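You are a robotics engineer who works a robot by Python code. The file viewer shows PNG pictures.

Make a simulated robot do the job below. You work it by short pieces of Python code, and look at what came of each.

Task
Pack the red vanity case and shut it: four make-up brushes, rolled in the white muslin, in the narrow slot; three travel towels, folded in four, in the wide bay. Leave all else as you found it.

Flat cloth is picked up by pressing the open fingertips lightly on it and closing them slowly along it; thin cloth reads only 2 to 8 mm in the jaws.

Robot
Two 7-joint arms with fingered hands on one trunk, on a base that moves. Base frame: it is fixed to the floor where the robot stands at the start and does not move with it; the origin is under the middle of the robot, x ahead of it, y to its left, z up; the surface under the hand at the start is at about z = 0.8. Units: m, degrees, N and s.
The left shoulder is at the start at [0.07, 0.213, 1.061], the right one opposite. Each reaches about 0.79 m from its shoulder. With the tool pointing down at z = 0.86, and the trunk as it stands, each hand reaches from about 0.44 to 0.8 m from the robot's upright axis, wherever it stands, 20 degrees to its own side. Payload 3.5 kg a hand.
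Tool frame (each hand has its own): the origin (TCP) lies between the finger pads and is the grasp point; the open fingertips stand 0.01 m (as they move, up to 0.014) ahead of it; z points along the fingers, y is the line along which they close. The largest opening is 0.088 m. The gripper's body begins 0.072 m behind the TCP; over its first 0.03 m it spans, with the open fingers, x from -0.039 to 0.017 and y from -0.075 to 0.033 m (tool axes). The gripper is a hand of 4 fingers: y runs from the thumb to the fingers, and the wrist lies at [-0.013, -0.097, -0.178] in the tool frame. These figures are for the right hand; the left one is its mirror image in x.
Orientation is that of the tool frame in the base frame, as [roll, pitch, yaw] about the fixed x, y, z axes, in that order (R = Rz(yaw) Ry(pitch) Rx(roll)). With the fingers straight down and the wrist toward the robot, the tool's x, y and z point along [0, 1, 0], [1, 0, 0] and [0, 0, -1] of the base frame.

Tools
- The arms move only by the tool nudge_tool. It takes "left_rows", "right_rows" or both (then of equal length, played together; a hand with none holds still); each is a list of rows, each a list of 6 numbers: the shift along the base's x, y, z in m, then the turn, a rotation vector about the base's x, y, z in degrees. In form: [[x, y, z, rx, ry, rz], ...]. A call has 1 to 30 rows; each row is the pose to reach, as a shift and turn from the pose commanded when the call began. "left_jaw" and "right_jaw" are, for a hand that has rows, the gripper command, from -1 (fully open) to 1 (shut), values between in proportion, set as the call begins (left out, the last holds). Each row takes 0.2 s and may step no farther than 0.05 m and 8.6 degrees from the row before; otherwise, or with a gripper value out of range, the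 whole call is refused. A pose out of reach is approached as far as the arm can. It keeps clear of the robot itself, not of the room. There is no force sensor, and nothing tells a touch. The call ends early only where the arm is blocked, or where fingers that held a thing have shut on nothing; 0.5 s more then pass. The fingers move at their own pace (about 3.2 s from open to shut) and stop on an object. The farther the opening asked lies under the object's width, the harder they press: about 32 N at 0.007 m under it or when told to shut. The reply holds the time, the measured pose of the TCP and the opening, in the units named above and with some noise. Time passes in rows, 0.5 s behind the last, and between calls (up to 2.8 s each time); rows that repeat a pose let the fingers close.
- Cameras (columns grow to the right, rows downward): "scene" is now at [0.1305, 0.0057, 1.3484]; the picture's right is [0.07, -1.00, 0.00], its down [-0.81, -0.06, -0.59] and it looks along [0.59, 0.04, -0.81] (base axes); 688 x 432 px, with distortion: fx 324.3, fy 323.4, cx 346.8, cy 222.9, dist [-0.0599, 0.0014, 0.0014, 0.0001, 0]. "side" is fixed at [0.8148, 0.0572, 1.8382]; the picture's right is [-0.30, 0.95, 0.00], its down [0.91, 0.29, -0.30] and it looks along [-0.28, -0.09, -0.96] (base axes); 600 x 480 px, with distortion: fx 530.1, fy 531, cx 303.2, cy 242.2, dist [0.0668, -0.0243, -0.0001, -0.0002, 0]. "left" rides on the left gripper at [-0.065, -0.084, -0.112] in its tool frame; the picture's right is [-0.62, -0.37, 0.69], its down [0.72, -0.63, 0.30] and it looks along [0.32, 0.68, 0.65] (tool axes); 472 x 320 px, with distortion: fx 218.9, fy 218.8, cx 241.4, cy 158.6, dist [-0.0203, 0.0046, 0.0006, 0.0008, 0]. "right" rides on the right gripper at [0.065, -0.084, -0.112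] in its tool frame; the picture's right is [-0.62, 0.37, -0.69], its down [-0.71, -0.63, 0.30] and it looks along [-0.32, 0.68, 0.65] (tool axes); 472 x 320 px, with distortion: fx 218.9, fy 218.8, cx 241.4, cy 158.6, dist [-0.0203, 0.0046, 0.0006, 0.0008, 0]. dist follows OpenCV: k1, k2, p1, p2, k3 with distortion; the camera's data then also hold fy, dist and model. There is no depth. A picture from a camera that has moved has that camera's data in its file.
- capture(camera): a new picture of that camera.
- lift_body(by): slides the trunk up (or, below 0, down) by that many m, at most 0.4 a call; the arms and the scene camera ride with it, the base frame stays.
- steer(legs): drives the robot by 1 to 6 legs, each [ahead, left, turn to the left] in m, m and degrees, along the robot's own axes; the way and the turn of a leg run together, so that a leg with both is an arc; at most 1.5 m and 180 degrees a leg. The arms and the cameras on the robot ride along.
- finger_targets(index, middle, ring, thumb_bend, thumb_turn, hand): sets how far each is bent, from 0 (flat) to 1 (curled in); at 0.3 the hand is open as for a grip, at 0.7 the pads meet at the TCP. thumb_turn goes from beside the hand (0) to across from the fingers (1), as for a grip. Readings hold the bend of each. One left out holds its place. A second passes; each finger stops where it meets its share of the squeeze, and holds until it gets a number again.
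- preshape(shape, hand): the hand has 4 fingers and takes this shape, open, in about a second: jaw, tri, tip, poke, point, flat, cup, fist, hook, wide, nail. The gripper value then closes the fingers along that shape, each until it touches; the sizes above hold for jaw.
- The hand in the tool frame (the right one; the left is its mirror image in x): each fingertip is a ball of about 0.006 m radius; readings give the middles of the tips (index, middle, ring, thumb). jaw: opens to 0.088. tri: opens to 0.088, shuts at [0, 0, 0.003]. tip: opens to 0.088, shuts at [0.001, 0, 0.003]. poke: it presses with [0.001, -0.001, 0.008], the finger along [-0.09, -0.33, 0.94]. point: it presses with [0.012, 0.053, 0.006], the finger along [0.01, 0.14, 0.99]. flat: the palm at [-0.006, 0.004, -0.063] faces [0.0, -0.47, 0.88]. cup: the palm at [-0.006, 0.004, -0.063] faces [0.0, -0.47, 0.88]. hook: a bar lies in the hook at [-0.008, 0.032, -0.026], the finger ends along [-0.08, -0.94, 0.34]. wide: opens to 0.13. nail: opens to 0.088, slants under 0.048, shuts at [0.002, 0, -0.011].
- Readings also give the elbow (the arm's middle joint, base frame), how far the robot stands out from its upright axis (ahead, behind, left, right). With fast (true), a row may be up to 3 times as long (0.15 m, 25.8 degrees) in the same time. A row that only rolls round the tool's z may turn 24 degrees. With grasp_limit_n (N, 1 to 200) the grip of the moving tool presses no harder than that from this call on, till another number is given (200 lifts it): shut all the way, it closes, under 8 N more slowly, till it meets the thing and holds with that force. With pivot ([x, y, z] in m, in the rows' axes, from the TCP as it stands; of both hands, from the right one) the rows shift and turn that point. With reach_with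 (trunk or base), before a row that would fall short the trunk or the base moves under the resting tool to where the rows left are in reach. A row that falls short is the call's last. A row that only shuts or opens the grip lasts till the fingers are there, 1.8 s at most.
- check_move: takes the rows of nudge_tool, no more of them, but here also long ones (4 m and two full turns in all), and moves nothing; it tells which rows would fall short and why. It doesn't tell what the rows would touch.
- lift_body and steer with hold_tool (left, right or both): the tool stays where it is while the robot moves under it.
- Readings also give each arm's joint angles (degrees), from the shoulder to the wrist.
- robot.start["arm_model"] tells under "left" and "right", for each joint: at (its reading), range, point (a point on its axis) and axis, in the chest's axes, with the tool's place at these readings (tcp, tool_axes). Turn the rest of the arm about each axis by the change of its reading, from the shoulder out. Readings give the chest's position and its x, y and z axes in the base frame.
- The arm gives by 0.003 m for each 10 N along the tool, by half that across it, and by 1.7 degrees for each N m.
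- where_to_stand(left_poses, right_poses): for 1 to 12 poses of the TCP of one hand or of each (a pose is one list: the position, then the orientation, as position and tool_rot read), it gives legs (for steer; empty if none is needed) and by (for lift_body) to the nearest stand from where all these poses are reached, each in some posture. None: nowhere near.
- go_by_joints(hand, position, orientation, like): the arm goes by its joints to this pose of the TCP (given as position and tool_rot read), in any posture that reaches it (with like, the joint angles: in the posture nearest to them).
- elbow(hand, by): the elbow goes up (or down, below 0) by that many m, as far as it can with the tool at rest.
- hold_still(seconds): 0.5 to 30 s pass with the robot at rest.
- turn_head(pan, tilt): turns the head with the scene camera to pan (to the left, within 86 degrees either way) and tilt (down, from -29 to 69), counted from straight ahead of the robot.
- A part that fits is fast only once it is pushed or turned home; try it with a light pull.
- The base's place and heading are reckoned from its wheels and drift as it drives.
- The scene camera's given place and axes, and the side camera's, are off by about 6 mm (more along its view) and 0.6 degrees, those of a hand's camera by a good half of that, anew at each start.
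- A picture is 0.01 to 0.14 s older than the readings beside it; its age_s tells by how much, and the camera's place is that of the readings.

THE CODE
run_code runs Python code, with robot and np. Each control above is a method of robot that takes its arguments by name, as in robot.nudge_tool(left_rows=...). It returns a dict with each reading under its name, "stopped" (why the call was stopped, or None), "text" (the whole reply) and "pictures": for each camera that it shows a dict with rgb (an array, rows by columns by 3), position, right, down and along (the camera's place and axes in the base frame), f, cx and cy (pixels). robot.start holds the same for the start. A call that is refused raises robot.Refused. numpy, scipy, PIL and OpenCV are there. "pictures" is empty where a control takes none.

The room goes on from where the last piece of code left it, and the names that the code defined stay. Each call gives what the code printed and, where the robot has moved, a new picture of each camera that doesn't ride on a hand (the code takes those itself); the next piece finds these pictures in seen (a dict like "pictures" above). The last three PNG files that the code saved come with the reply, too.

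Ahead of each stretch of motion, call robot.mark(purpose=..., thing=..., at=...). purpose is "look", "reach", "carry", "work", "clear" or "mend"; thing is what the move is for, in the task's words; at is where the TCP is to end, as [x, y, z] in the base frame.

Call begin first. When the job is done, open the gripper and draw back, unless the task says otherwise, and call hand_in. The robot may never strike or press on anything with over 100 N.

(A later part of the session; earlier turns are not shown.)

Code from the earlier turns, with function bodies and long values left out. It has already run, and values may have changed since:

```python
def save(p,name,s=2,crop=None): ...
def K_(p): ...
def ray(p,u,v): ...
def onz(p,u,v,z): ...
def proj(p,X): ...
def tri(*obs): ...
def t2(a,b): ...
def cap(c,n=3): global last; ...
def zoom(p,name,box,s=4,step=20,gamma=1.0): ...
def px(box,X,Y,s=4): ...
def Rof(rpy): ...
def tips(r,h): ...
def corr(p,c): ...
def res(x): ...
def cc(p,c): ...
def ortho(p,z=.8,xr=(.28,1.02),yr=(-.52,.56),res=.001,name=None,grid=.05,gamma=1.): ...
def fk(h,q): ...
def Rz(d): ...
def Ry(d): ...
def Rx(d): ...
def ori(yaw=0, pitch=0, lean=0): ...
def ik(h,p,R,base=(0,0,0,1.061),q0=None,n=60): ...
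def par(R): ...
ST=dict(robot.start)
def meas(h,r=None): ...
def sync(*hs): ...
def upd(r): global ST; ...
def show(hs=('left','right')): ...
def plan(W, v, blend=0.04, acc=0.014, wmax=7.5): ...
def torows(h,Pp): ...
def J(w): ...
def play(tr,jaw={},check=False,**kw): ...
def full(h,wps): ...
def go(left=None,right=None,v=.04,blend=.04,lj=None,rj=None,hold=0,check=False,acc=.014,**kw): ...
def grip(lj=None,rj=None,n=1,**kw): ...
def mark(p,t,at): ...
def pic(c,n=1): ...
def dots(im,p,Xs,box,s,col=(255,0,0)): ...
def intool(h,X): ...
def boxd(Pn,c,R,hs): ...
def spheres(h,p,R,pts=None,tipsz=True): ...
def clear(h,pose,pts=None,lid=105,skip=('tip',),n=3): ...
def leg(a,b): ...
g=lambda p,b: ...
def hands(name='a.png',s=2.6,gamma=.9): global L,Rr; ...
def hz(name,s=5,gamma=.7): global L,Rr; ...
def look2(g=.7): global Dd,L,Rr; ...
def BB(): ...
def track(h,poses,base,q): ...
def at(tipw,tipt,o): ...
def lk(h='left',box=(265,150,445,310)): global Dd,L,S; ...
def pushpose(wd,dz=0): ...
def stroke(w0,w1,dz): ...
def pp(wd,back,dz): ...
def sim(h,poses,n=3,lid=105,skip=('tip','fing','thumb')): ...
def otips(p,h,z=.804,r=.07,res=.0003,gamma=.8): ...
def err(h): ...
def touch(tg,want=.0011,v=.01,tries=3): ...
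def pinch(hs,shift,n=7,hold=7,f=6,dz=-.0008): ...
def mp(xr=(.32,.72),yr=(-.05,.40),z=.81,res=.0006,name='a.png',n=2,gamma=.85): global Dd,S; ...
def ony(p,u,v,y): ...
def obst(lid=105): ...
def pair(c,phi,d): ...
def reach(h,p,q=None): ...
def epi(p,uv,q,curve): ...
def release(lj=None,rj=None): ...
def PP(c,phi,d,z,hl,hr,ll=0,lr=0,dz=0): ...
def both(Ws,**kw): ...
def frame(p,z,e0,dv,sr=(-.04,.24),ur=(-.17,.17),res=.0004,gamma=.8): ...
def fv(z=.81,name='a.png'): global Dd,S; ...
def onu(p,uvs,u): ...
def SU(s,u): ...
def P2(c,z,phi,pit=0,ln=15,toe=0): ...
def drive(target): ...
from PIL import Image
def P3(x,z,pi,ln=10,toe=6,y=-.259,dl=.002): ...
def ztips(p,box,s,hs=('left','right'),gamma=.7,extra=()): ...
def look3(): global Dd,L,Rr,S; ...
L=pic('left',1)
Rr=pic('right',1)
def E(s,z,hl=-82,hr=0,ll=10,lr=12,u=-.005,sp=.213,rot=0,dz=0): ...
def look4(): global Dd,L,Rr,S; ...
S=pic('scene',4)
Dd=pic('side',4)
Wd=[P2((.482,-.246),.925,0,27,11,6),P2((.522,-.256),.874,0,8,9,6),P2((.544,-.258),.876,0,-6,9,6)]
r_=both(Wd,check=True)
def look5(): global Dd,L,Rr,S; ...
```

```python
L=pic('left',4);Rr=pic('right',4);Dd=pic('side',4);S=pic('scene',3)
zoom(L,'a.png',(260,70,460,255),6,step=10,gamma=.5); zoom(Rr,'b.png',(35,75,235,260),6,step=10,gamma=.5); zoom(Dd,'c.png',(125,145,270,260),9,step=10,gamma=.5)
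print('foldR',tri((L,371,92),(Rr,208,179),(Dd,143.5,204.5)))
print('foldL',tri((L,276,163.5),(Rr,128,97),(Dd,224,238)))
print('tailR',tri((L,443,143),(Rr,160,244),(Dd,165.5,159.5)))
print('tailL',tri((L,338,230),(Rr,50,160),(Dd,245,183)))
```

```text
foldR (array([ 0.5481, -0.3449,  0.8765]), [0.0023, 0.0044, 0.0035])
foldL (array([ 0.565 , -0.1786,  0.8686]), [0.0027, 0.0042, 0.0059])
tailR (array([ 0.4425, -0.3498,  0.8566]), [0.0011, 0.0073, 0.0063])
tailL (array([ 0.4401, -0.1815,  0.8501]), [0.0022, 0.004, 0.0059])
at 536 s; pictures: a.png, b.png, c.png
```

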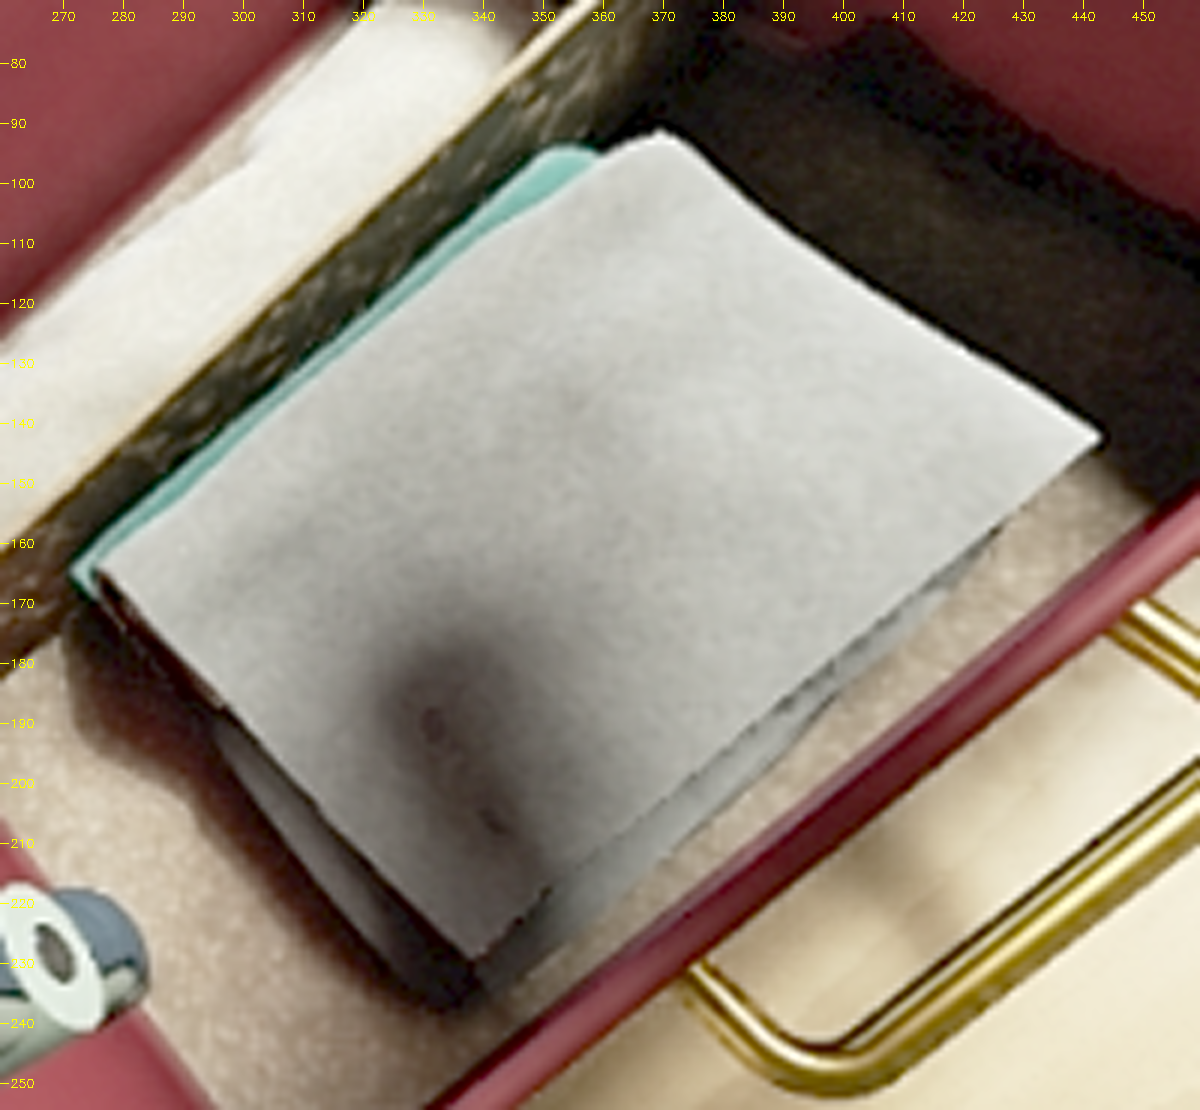

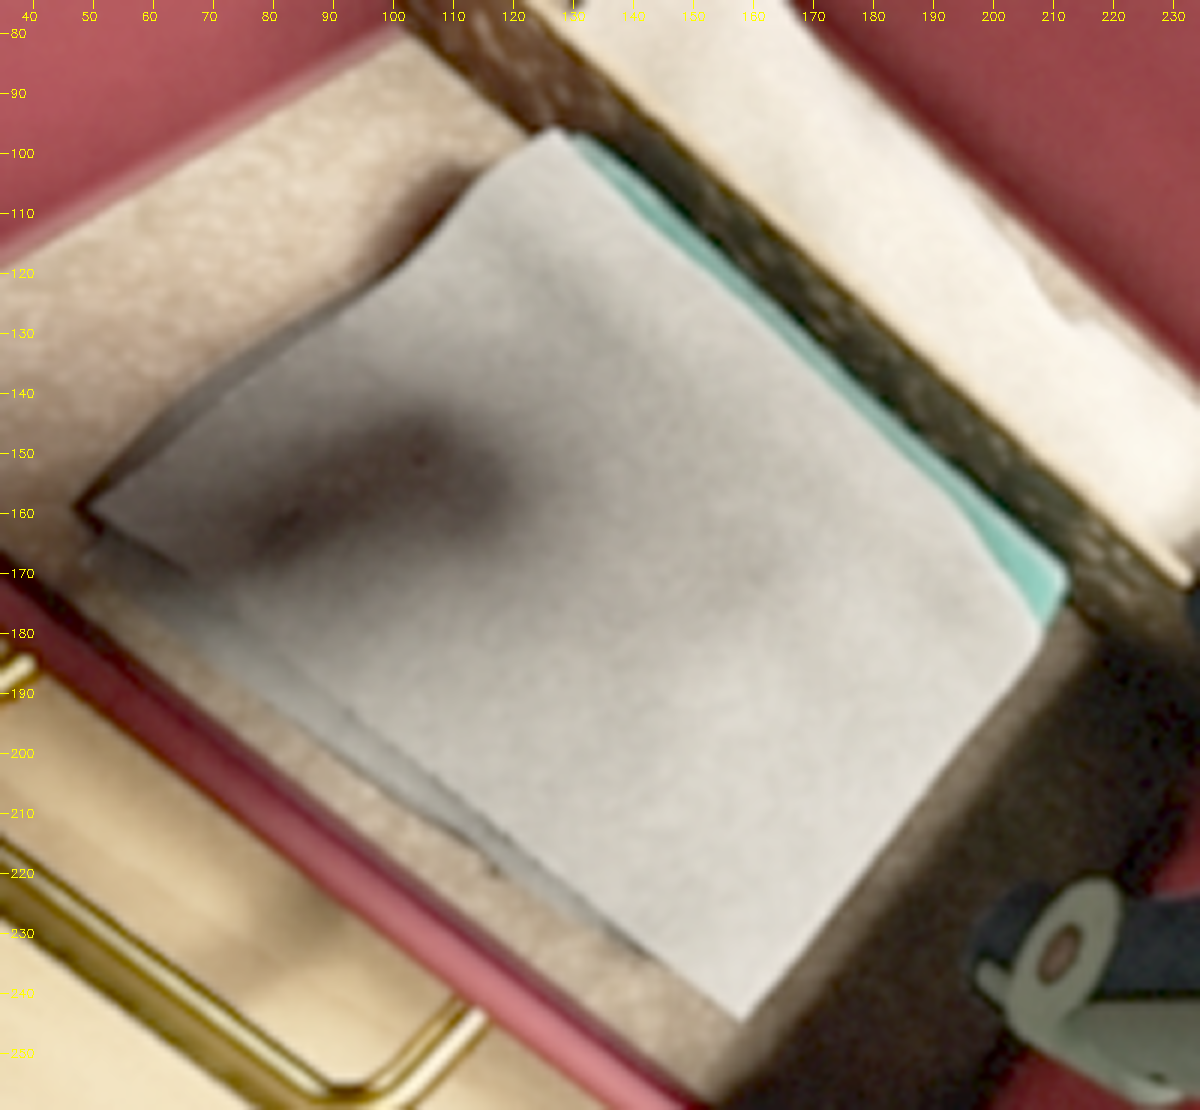

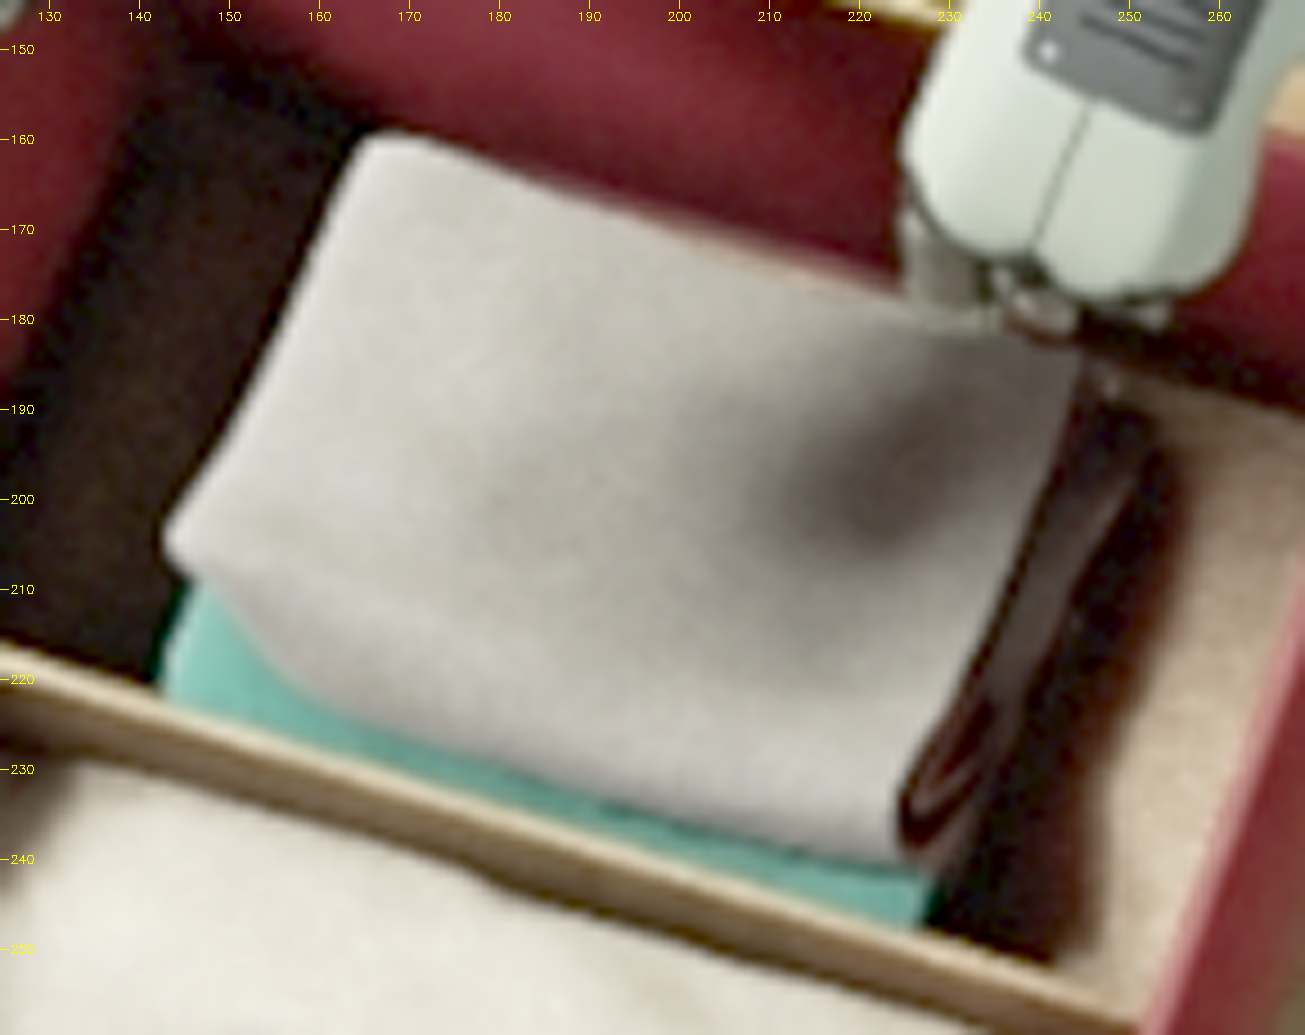

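```python
mark('reach','pink travel towel',[.49,.06,1.04])
drive([.035,.08,0])
show()
S=pic('scene',3);Dd=pic('side',3);L=pic('left',2);Rr=pic('right',2)
Image.fromarray(np.concatenate([zoom(S,None,(205,120,305,210),9,step=10,gamma=.9),zoom(Dd,None,(410,390,520,480),9,step=10,gamma=.9)],1)).save('a.png')
zoom(L,'b.png',(330,0,472,160),7,step=10,gamma=.5);
```

```text
steer: None [0.0318, 0.0764, 0.2]
left at [0.4897 0.0624 1.0398] [ -4.   11.9 -13.9] err [0. 0. 0.] w 0.038 q [147.7, 7.2, 46.7, 111.8, 30.6, -14.8, 17.6]
right at [ 0.4897 -0.1269  1.04  ] [ 4.3 12.  13.9] err [0. 0. 0.] w 0.0387 q [146.5, 51.0, 46.7, 118.9, 53.5, -14.2, -20.8]
t 538.8 base [0.0318, 0.0764, 0.2] chest [0.0369, 0.0751, 1.15] stopped None
at 539 s; pictures: scene, side, a.png, b.png
```

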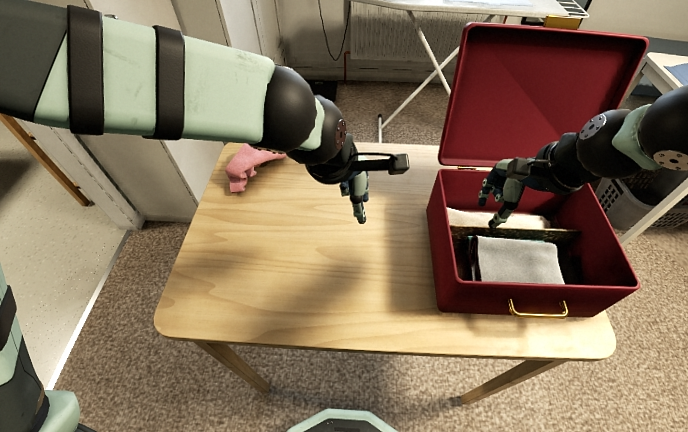

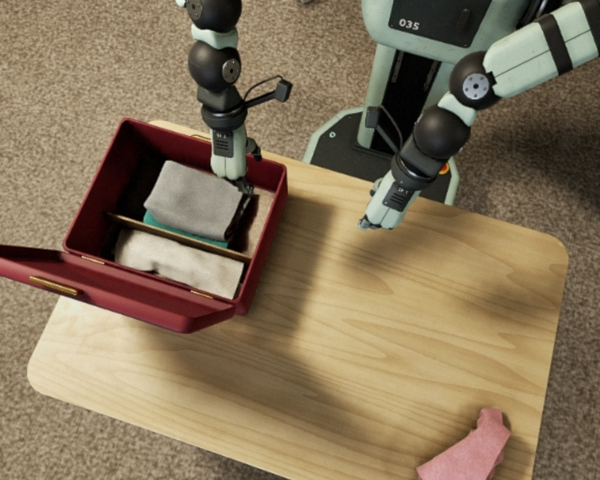

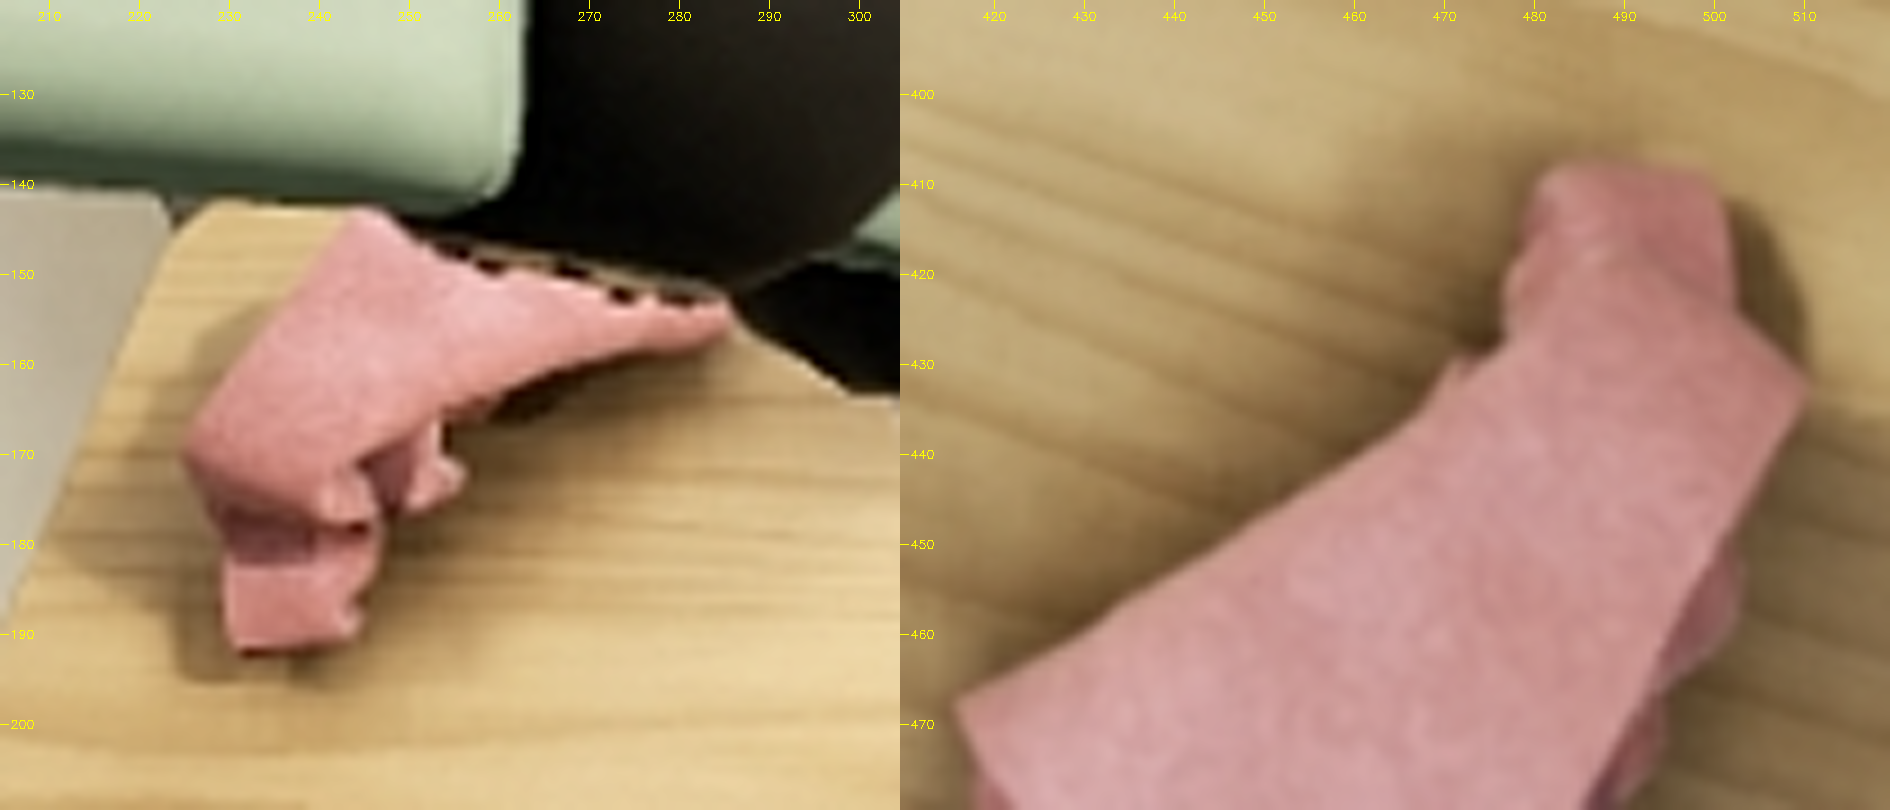

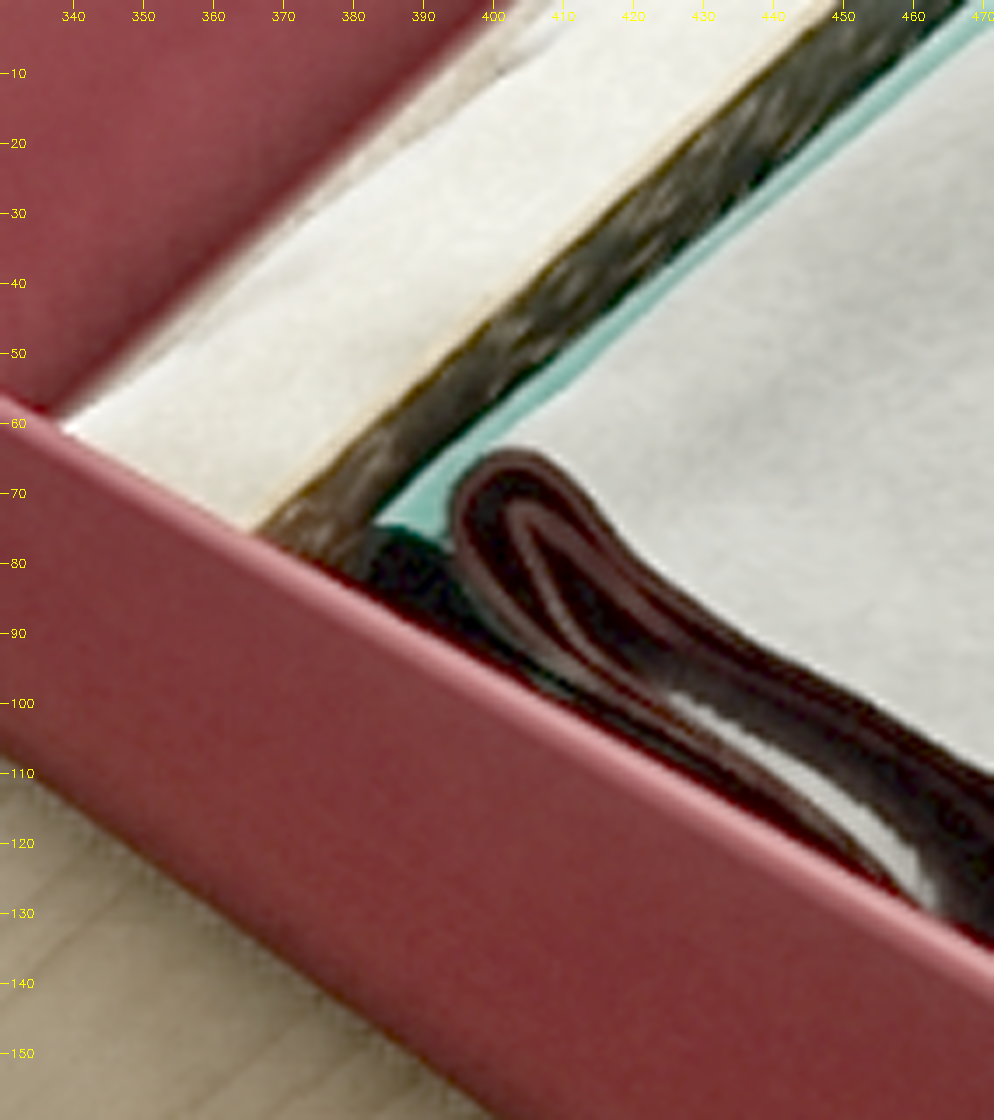

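```python
print(tri((S,230.5,192),(Dd,500.5,409.5)),tri((S,243.5,190),(Dd,483,408)),tri((S,225,169),(Dd,510.5,432.5)))
W=[[.58,.27,1.0,0,5,-6],[.685,.415,.885,5,0,0]]
sim('left',W);r_=go(left=W,check=True)
mark('reach','pink travel towel',[.71,.41,.815])
if 'every row' in r_['text']: go(left=W,v=[.048,.04],blend=.08,lj=J(.04))
show(['left'])
L=pic('left',2);Dd=pic('side',2);S=pic('scene',2)
Image.fromarray(np.concatenate([zoom(L,None,(170,80,390,280),4.5,step=10,gamma=.8),otips(L,'left',.812,.09,.0002)[:900]],1)).save('a.png')
```

```text
(array([0.7022, 0.4048, 0.8144]), [0.0007, 0.0007]) (array([0.7098, 0.3731, 0.8155]), [0.0016, 0.0016]) (array([0.7382, 0.4138, 0.8606]), [0.001, 0.001])
left [0.58, 0.27, 1.0, 0.0, 5.0, -6.0] e 0.0 [143, 23, 23, 106, 26, -7, -13] elb [0.29 0.4  1.36] (0.236, 'table', 'palm')
left [0.685, 0.415, 0.885, 5.0, 0.0, 0.0] e 0.0001 [116, 26, 16, 71, 13, -7, -27] elb [0.35 0.41 1.24] (0.123, 'table', 'thumb2')
14 rows; every row is in reach
left fingertips at the last pose, as now bent (base frame): [[0.71, 0.417, 0.882], [0.681, 0.421, 0.924], [0.677, 0.435, 0.932], [0.659, 0.412, 0.882]]
left at [0.6854 0.4141 0.8848] [ 5.   0.  -0.1] err [ 0.4 -0.9 -0.2] w 0.0395 q [117.3, 26.6, 13.8, 73.7, 11.9, -5.9, -25.8]
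t 542.3 base [0.0318, 0.0764, 0.2] chest [0.0375, 0.0762, 1.1498] stopped None
at 542 s; pictures: scene, side, a.png
```

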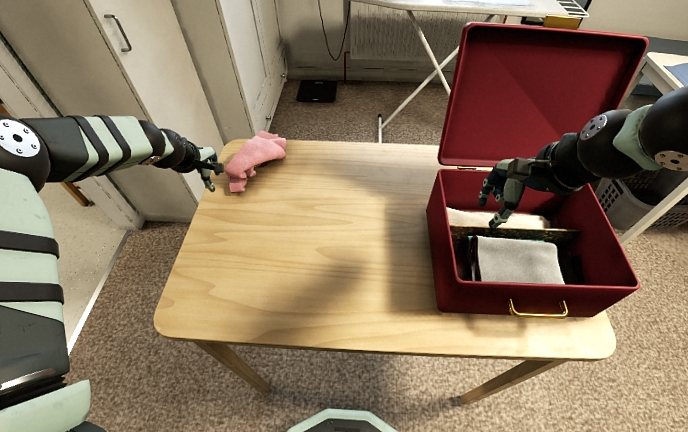

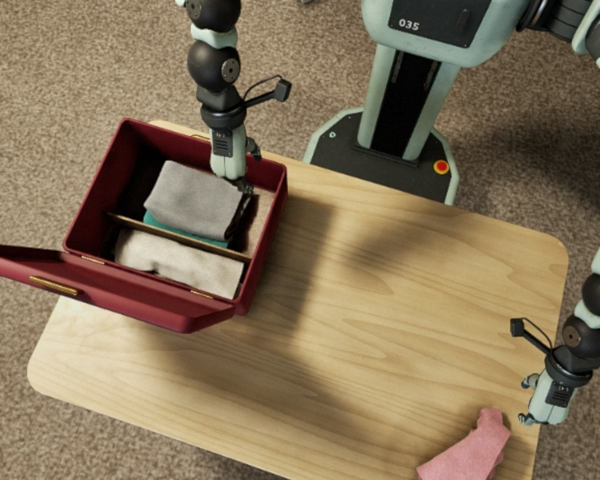

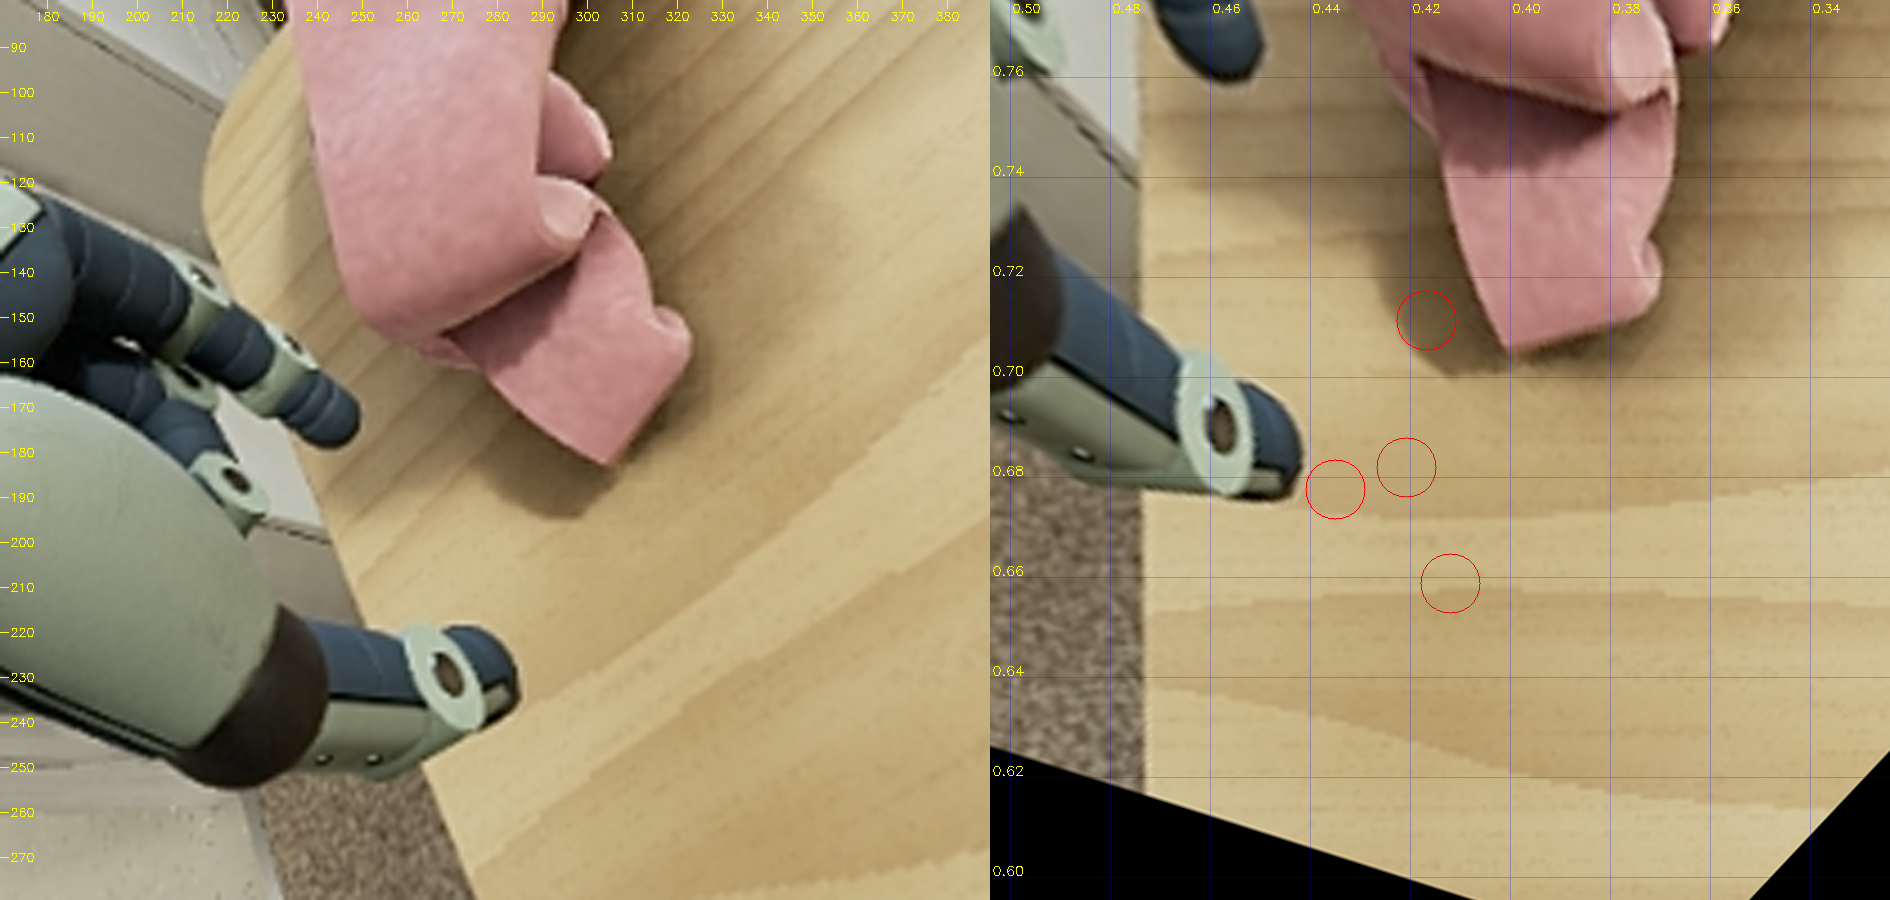

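```python
L=pic('left',5);S=pic('scene',5);Rr=pic('right',4)
zoom(L,'a.png',(250,100,335,200),11,step=10,gamma=1.0);zoom(S,'b.png',(215,120,295,200),13,step=10,gamma=1.1)
zoom(L,'c.png',(190,0,350,200),5.5,step=10,gamma=1.0);
```

```text
at 542 s; pictures: a.png, b.png, c.png
```

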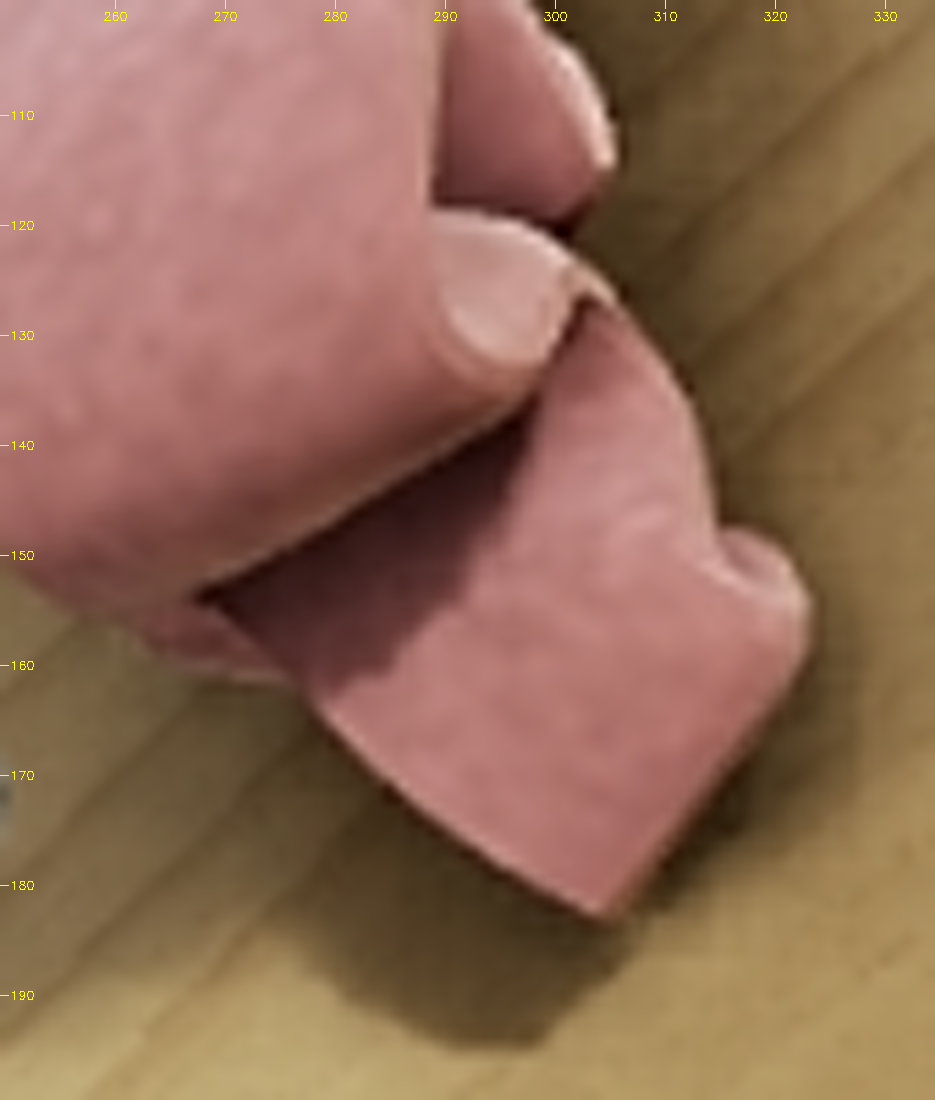

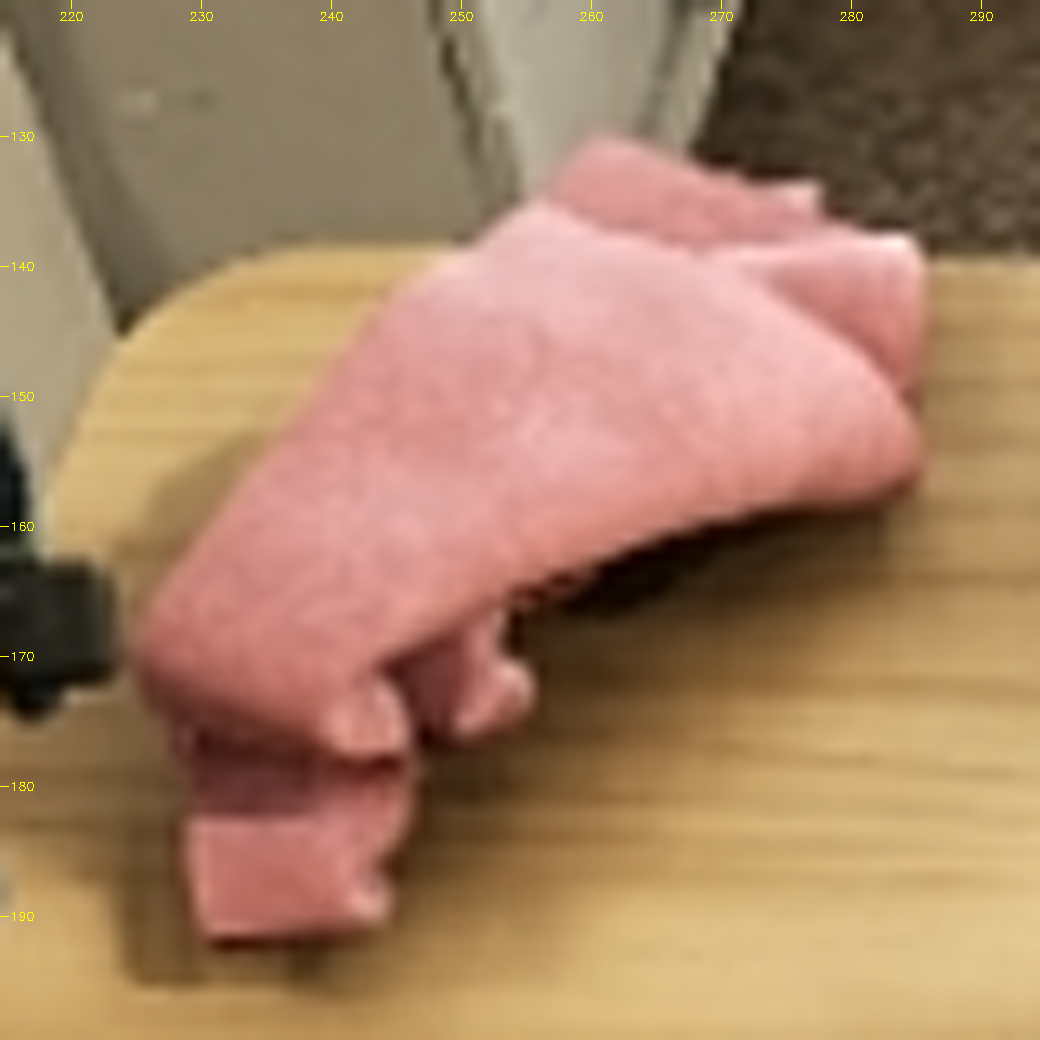

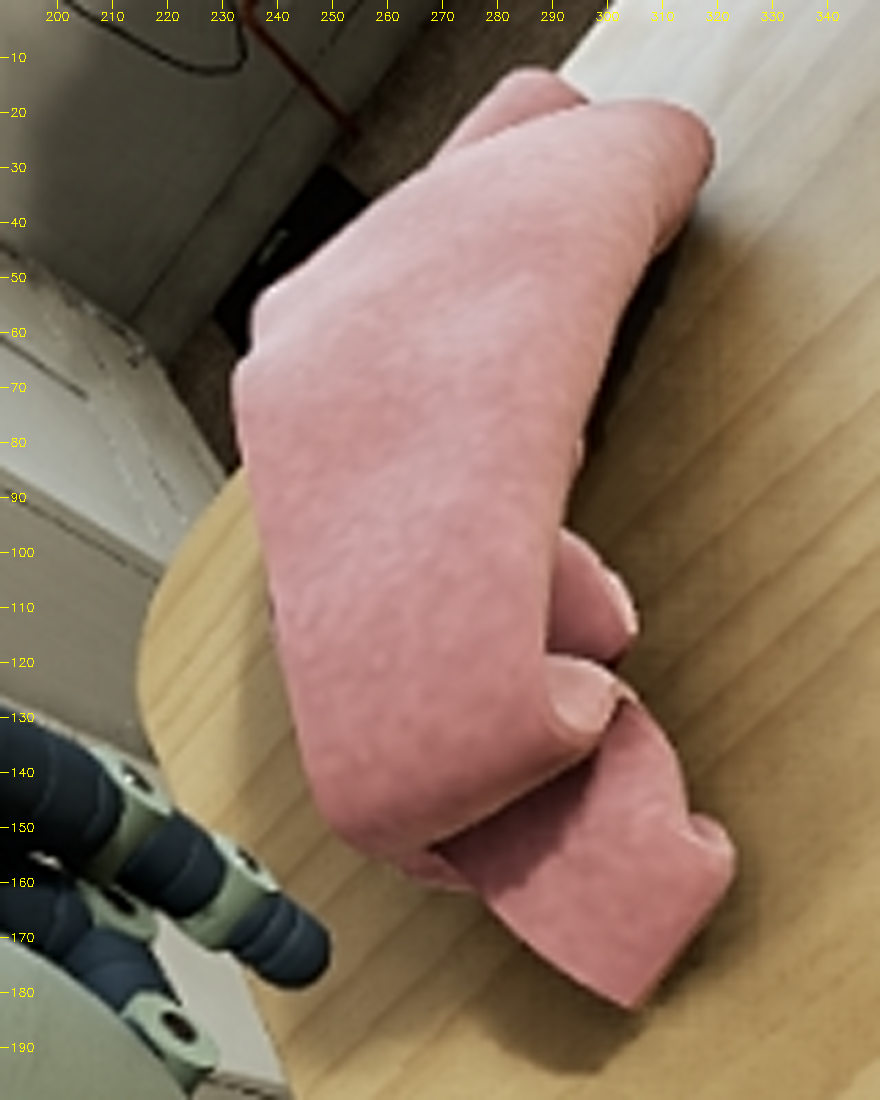

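```python
o=[10,0,0]
go(left=[[.703,.391,.845]+o],v=.025,lj=J(.032))
touch({'left':[.7075,.388,.8155]+o},v=.012,tries=1)
mark('work','pink travel towel',[.7075,.388,.816])
pinch(['left'],0.0,n=4,hold=2,f=9,dz=0.0005)
show(['left']);print(ST['left_fingertips'])
L=pic('left',1);zoom(L,'a.png',(180,120,360,280),5,step=10,gamma=.8);
```

```text
{'left': (np.float64(0.8188), np.float64(3.3))}
left at [0.7085 0.3878 0.8182] [10.  -0.1  0. ] err [ 1.  -0.2  2.2] w 0.0 q [103.2, 19.8, 17.4, 61.3, 13.8, -3.6, -18.2]
t 547.7 base [0.0318, 0.0764, 0.2] chest [0.0371, 0.0757, 1.1501] stopped None
[[-0.0036, 0.0054, 0.0041], [0.0076, -0.0022, -0.0487], [0.0214, -0.004, -0.0542], [0.0012, -0.0104, 0.0035]]
at 548 s; pictures: scene, side, a.png
```

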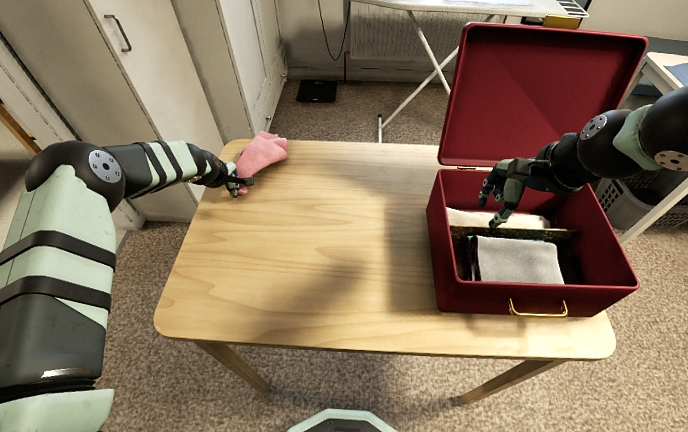

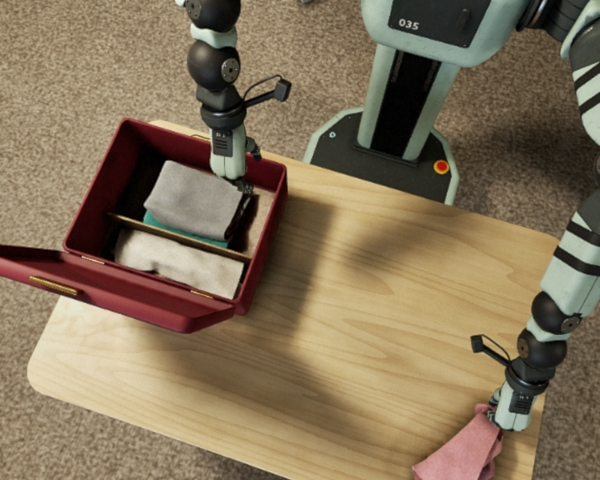

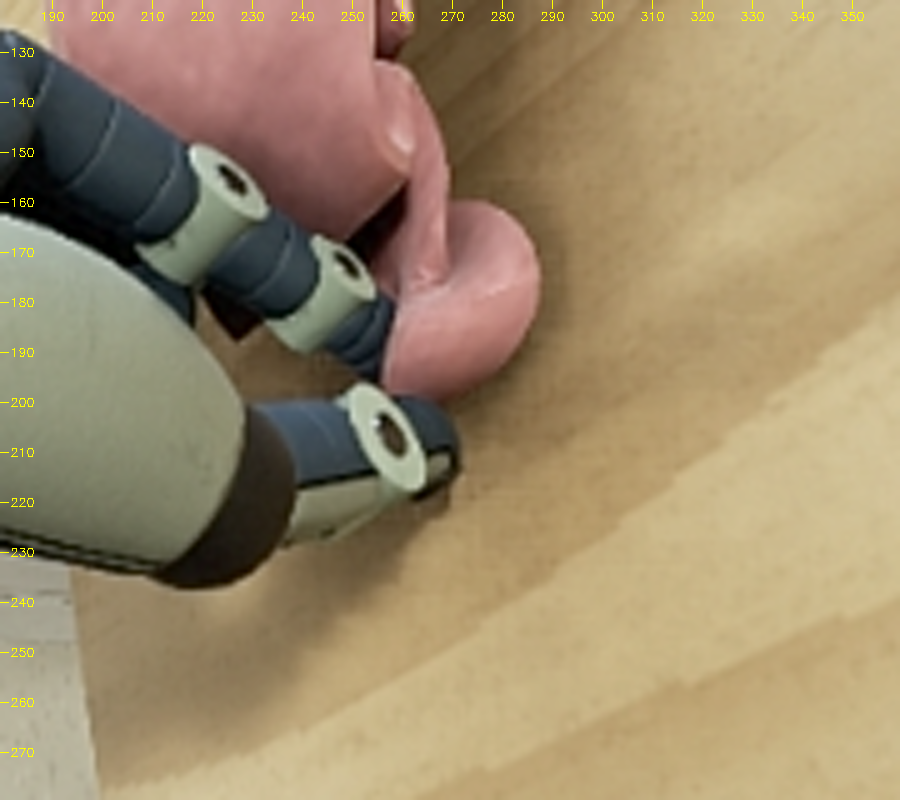

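```python
WL=[[.675,.365,.90,5,0,0],[.61,.30,1.05,-15,0,-2],[.565,.235,1.185,-35,0,-5]]
WR=[[.495,-.10,1.045,0,8,20],[.50,-.04,1.04,-10,2,34],[.51,.015,1.03,-18,0,42]]
r_=go(left=WL,right=WR,check=True)
mark('work','pink travel towel',WL[-1][:3])
if 'every row' in r_['text']:
    go(left=WL,right=WR,v=[.035,.04,.03],blend=.06,acc=.008,rj=J(.026))
    show();print(ST['left_fingertips'])
```

```text
13 rows; every row is in reach
left fingertips at the last pose, as now bent (base frame): [[0.566, 0.228, 1.182], [0.57, 0.245, 1.233], [0.576, 0.258, 1.238], [0.557, 0.241, 1.182]]
right fingertips at the last pose, as now bent (base frame): [[0.534, 0.009, 1.027], [0.497, -0.015, 1.055], [0.49, -0.028, 1.05], [0.486, 0.025, 1.027]]
left at [0.5651 0.2344 1.1853] [-35.1  -0.1  -5. ] err [ 0.1 -0.6  0.3] w 0.0 q [160.2, 25.1, 25.2, 92.3, 15.4, -42.8, -38.6]
right at [0.51   0.0153 1.0298] [-17.9  -0.1  42. ] err [ 0.   0.3 -0.2] w 0.0255 q [133.6, 37.9, 53.5, 134.7, 40.3, 30.8, 30.5]
t 551.8 base [0.0318, 0.0764, 0.2] chest [0.0369, 0.0762, 1.1501] stopped None
[[-0.0036, 0.0054, 0.0041], [0.0076, -0.0022, -0.0487], [0.0209, -0.003, -0.0545], [0.0001, -0.0089, 0.0033]]
at 552 s; pictures: scene, side
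```

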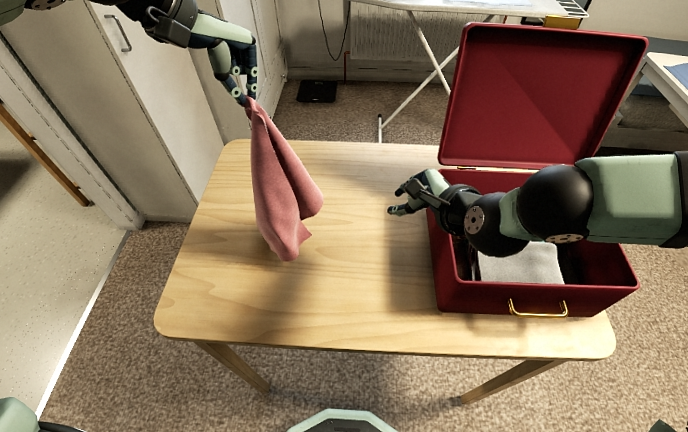

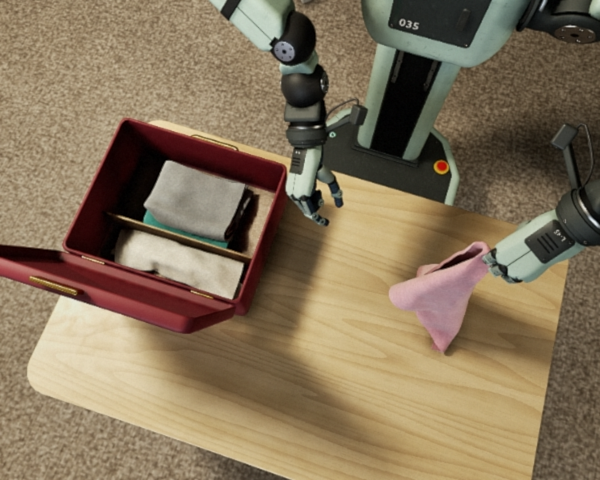

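```python
S=pic('scene',1);Dd=pic('side',1);Rr=pic('right',1);L=pic('left',1)
Image.fromarray(np.concatenate([zoom(S,None,(190,70,350,260),4.8,step=10,gamma=.8)[:900],zoom(Dd,None,(370,210,530,390),5,step=10,gamma=.8)[:900]],1)).save('a.png')
Image.fromarray(np.concatenate([zoom(L,None,(230,110,450,320),4,step=10,gamma=.8)[:800],zoom(Rr,None,(0,0,220,280),3,step=10,gamma=.8)[:800]],1)).save('b.png')
```

```text
at 554 s; pictures: a.png, b.png
```

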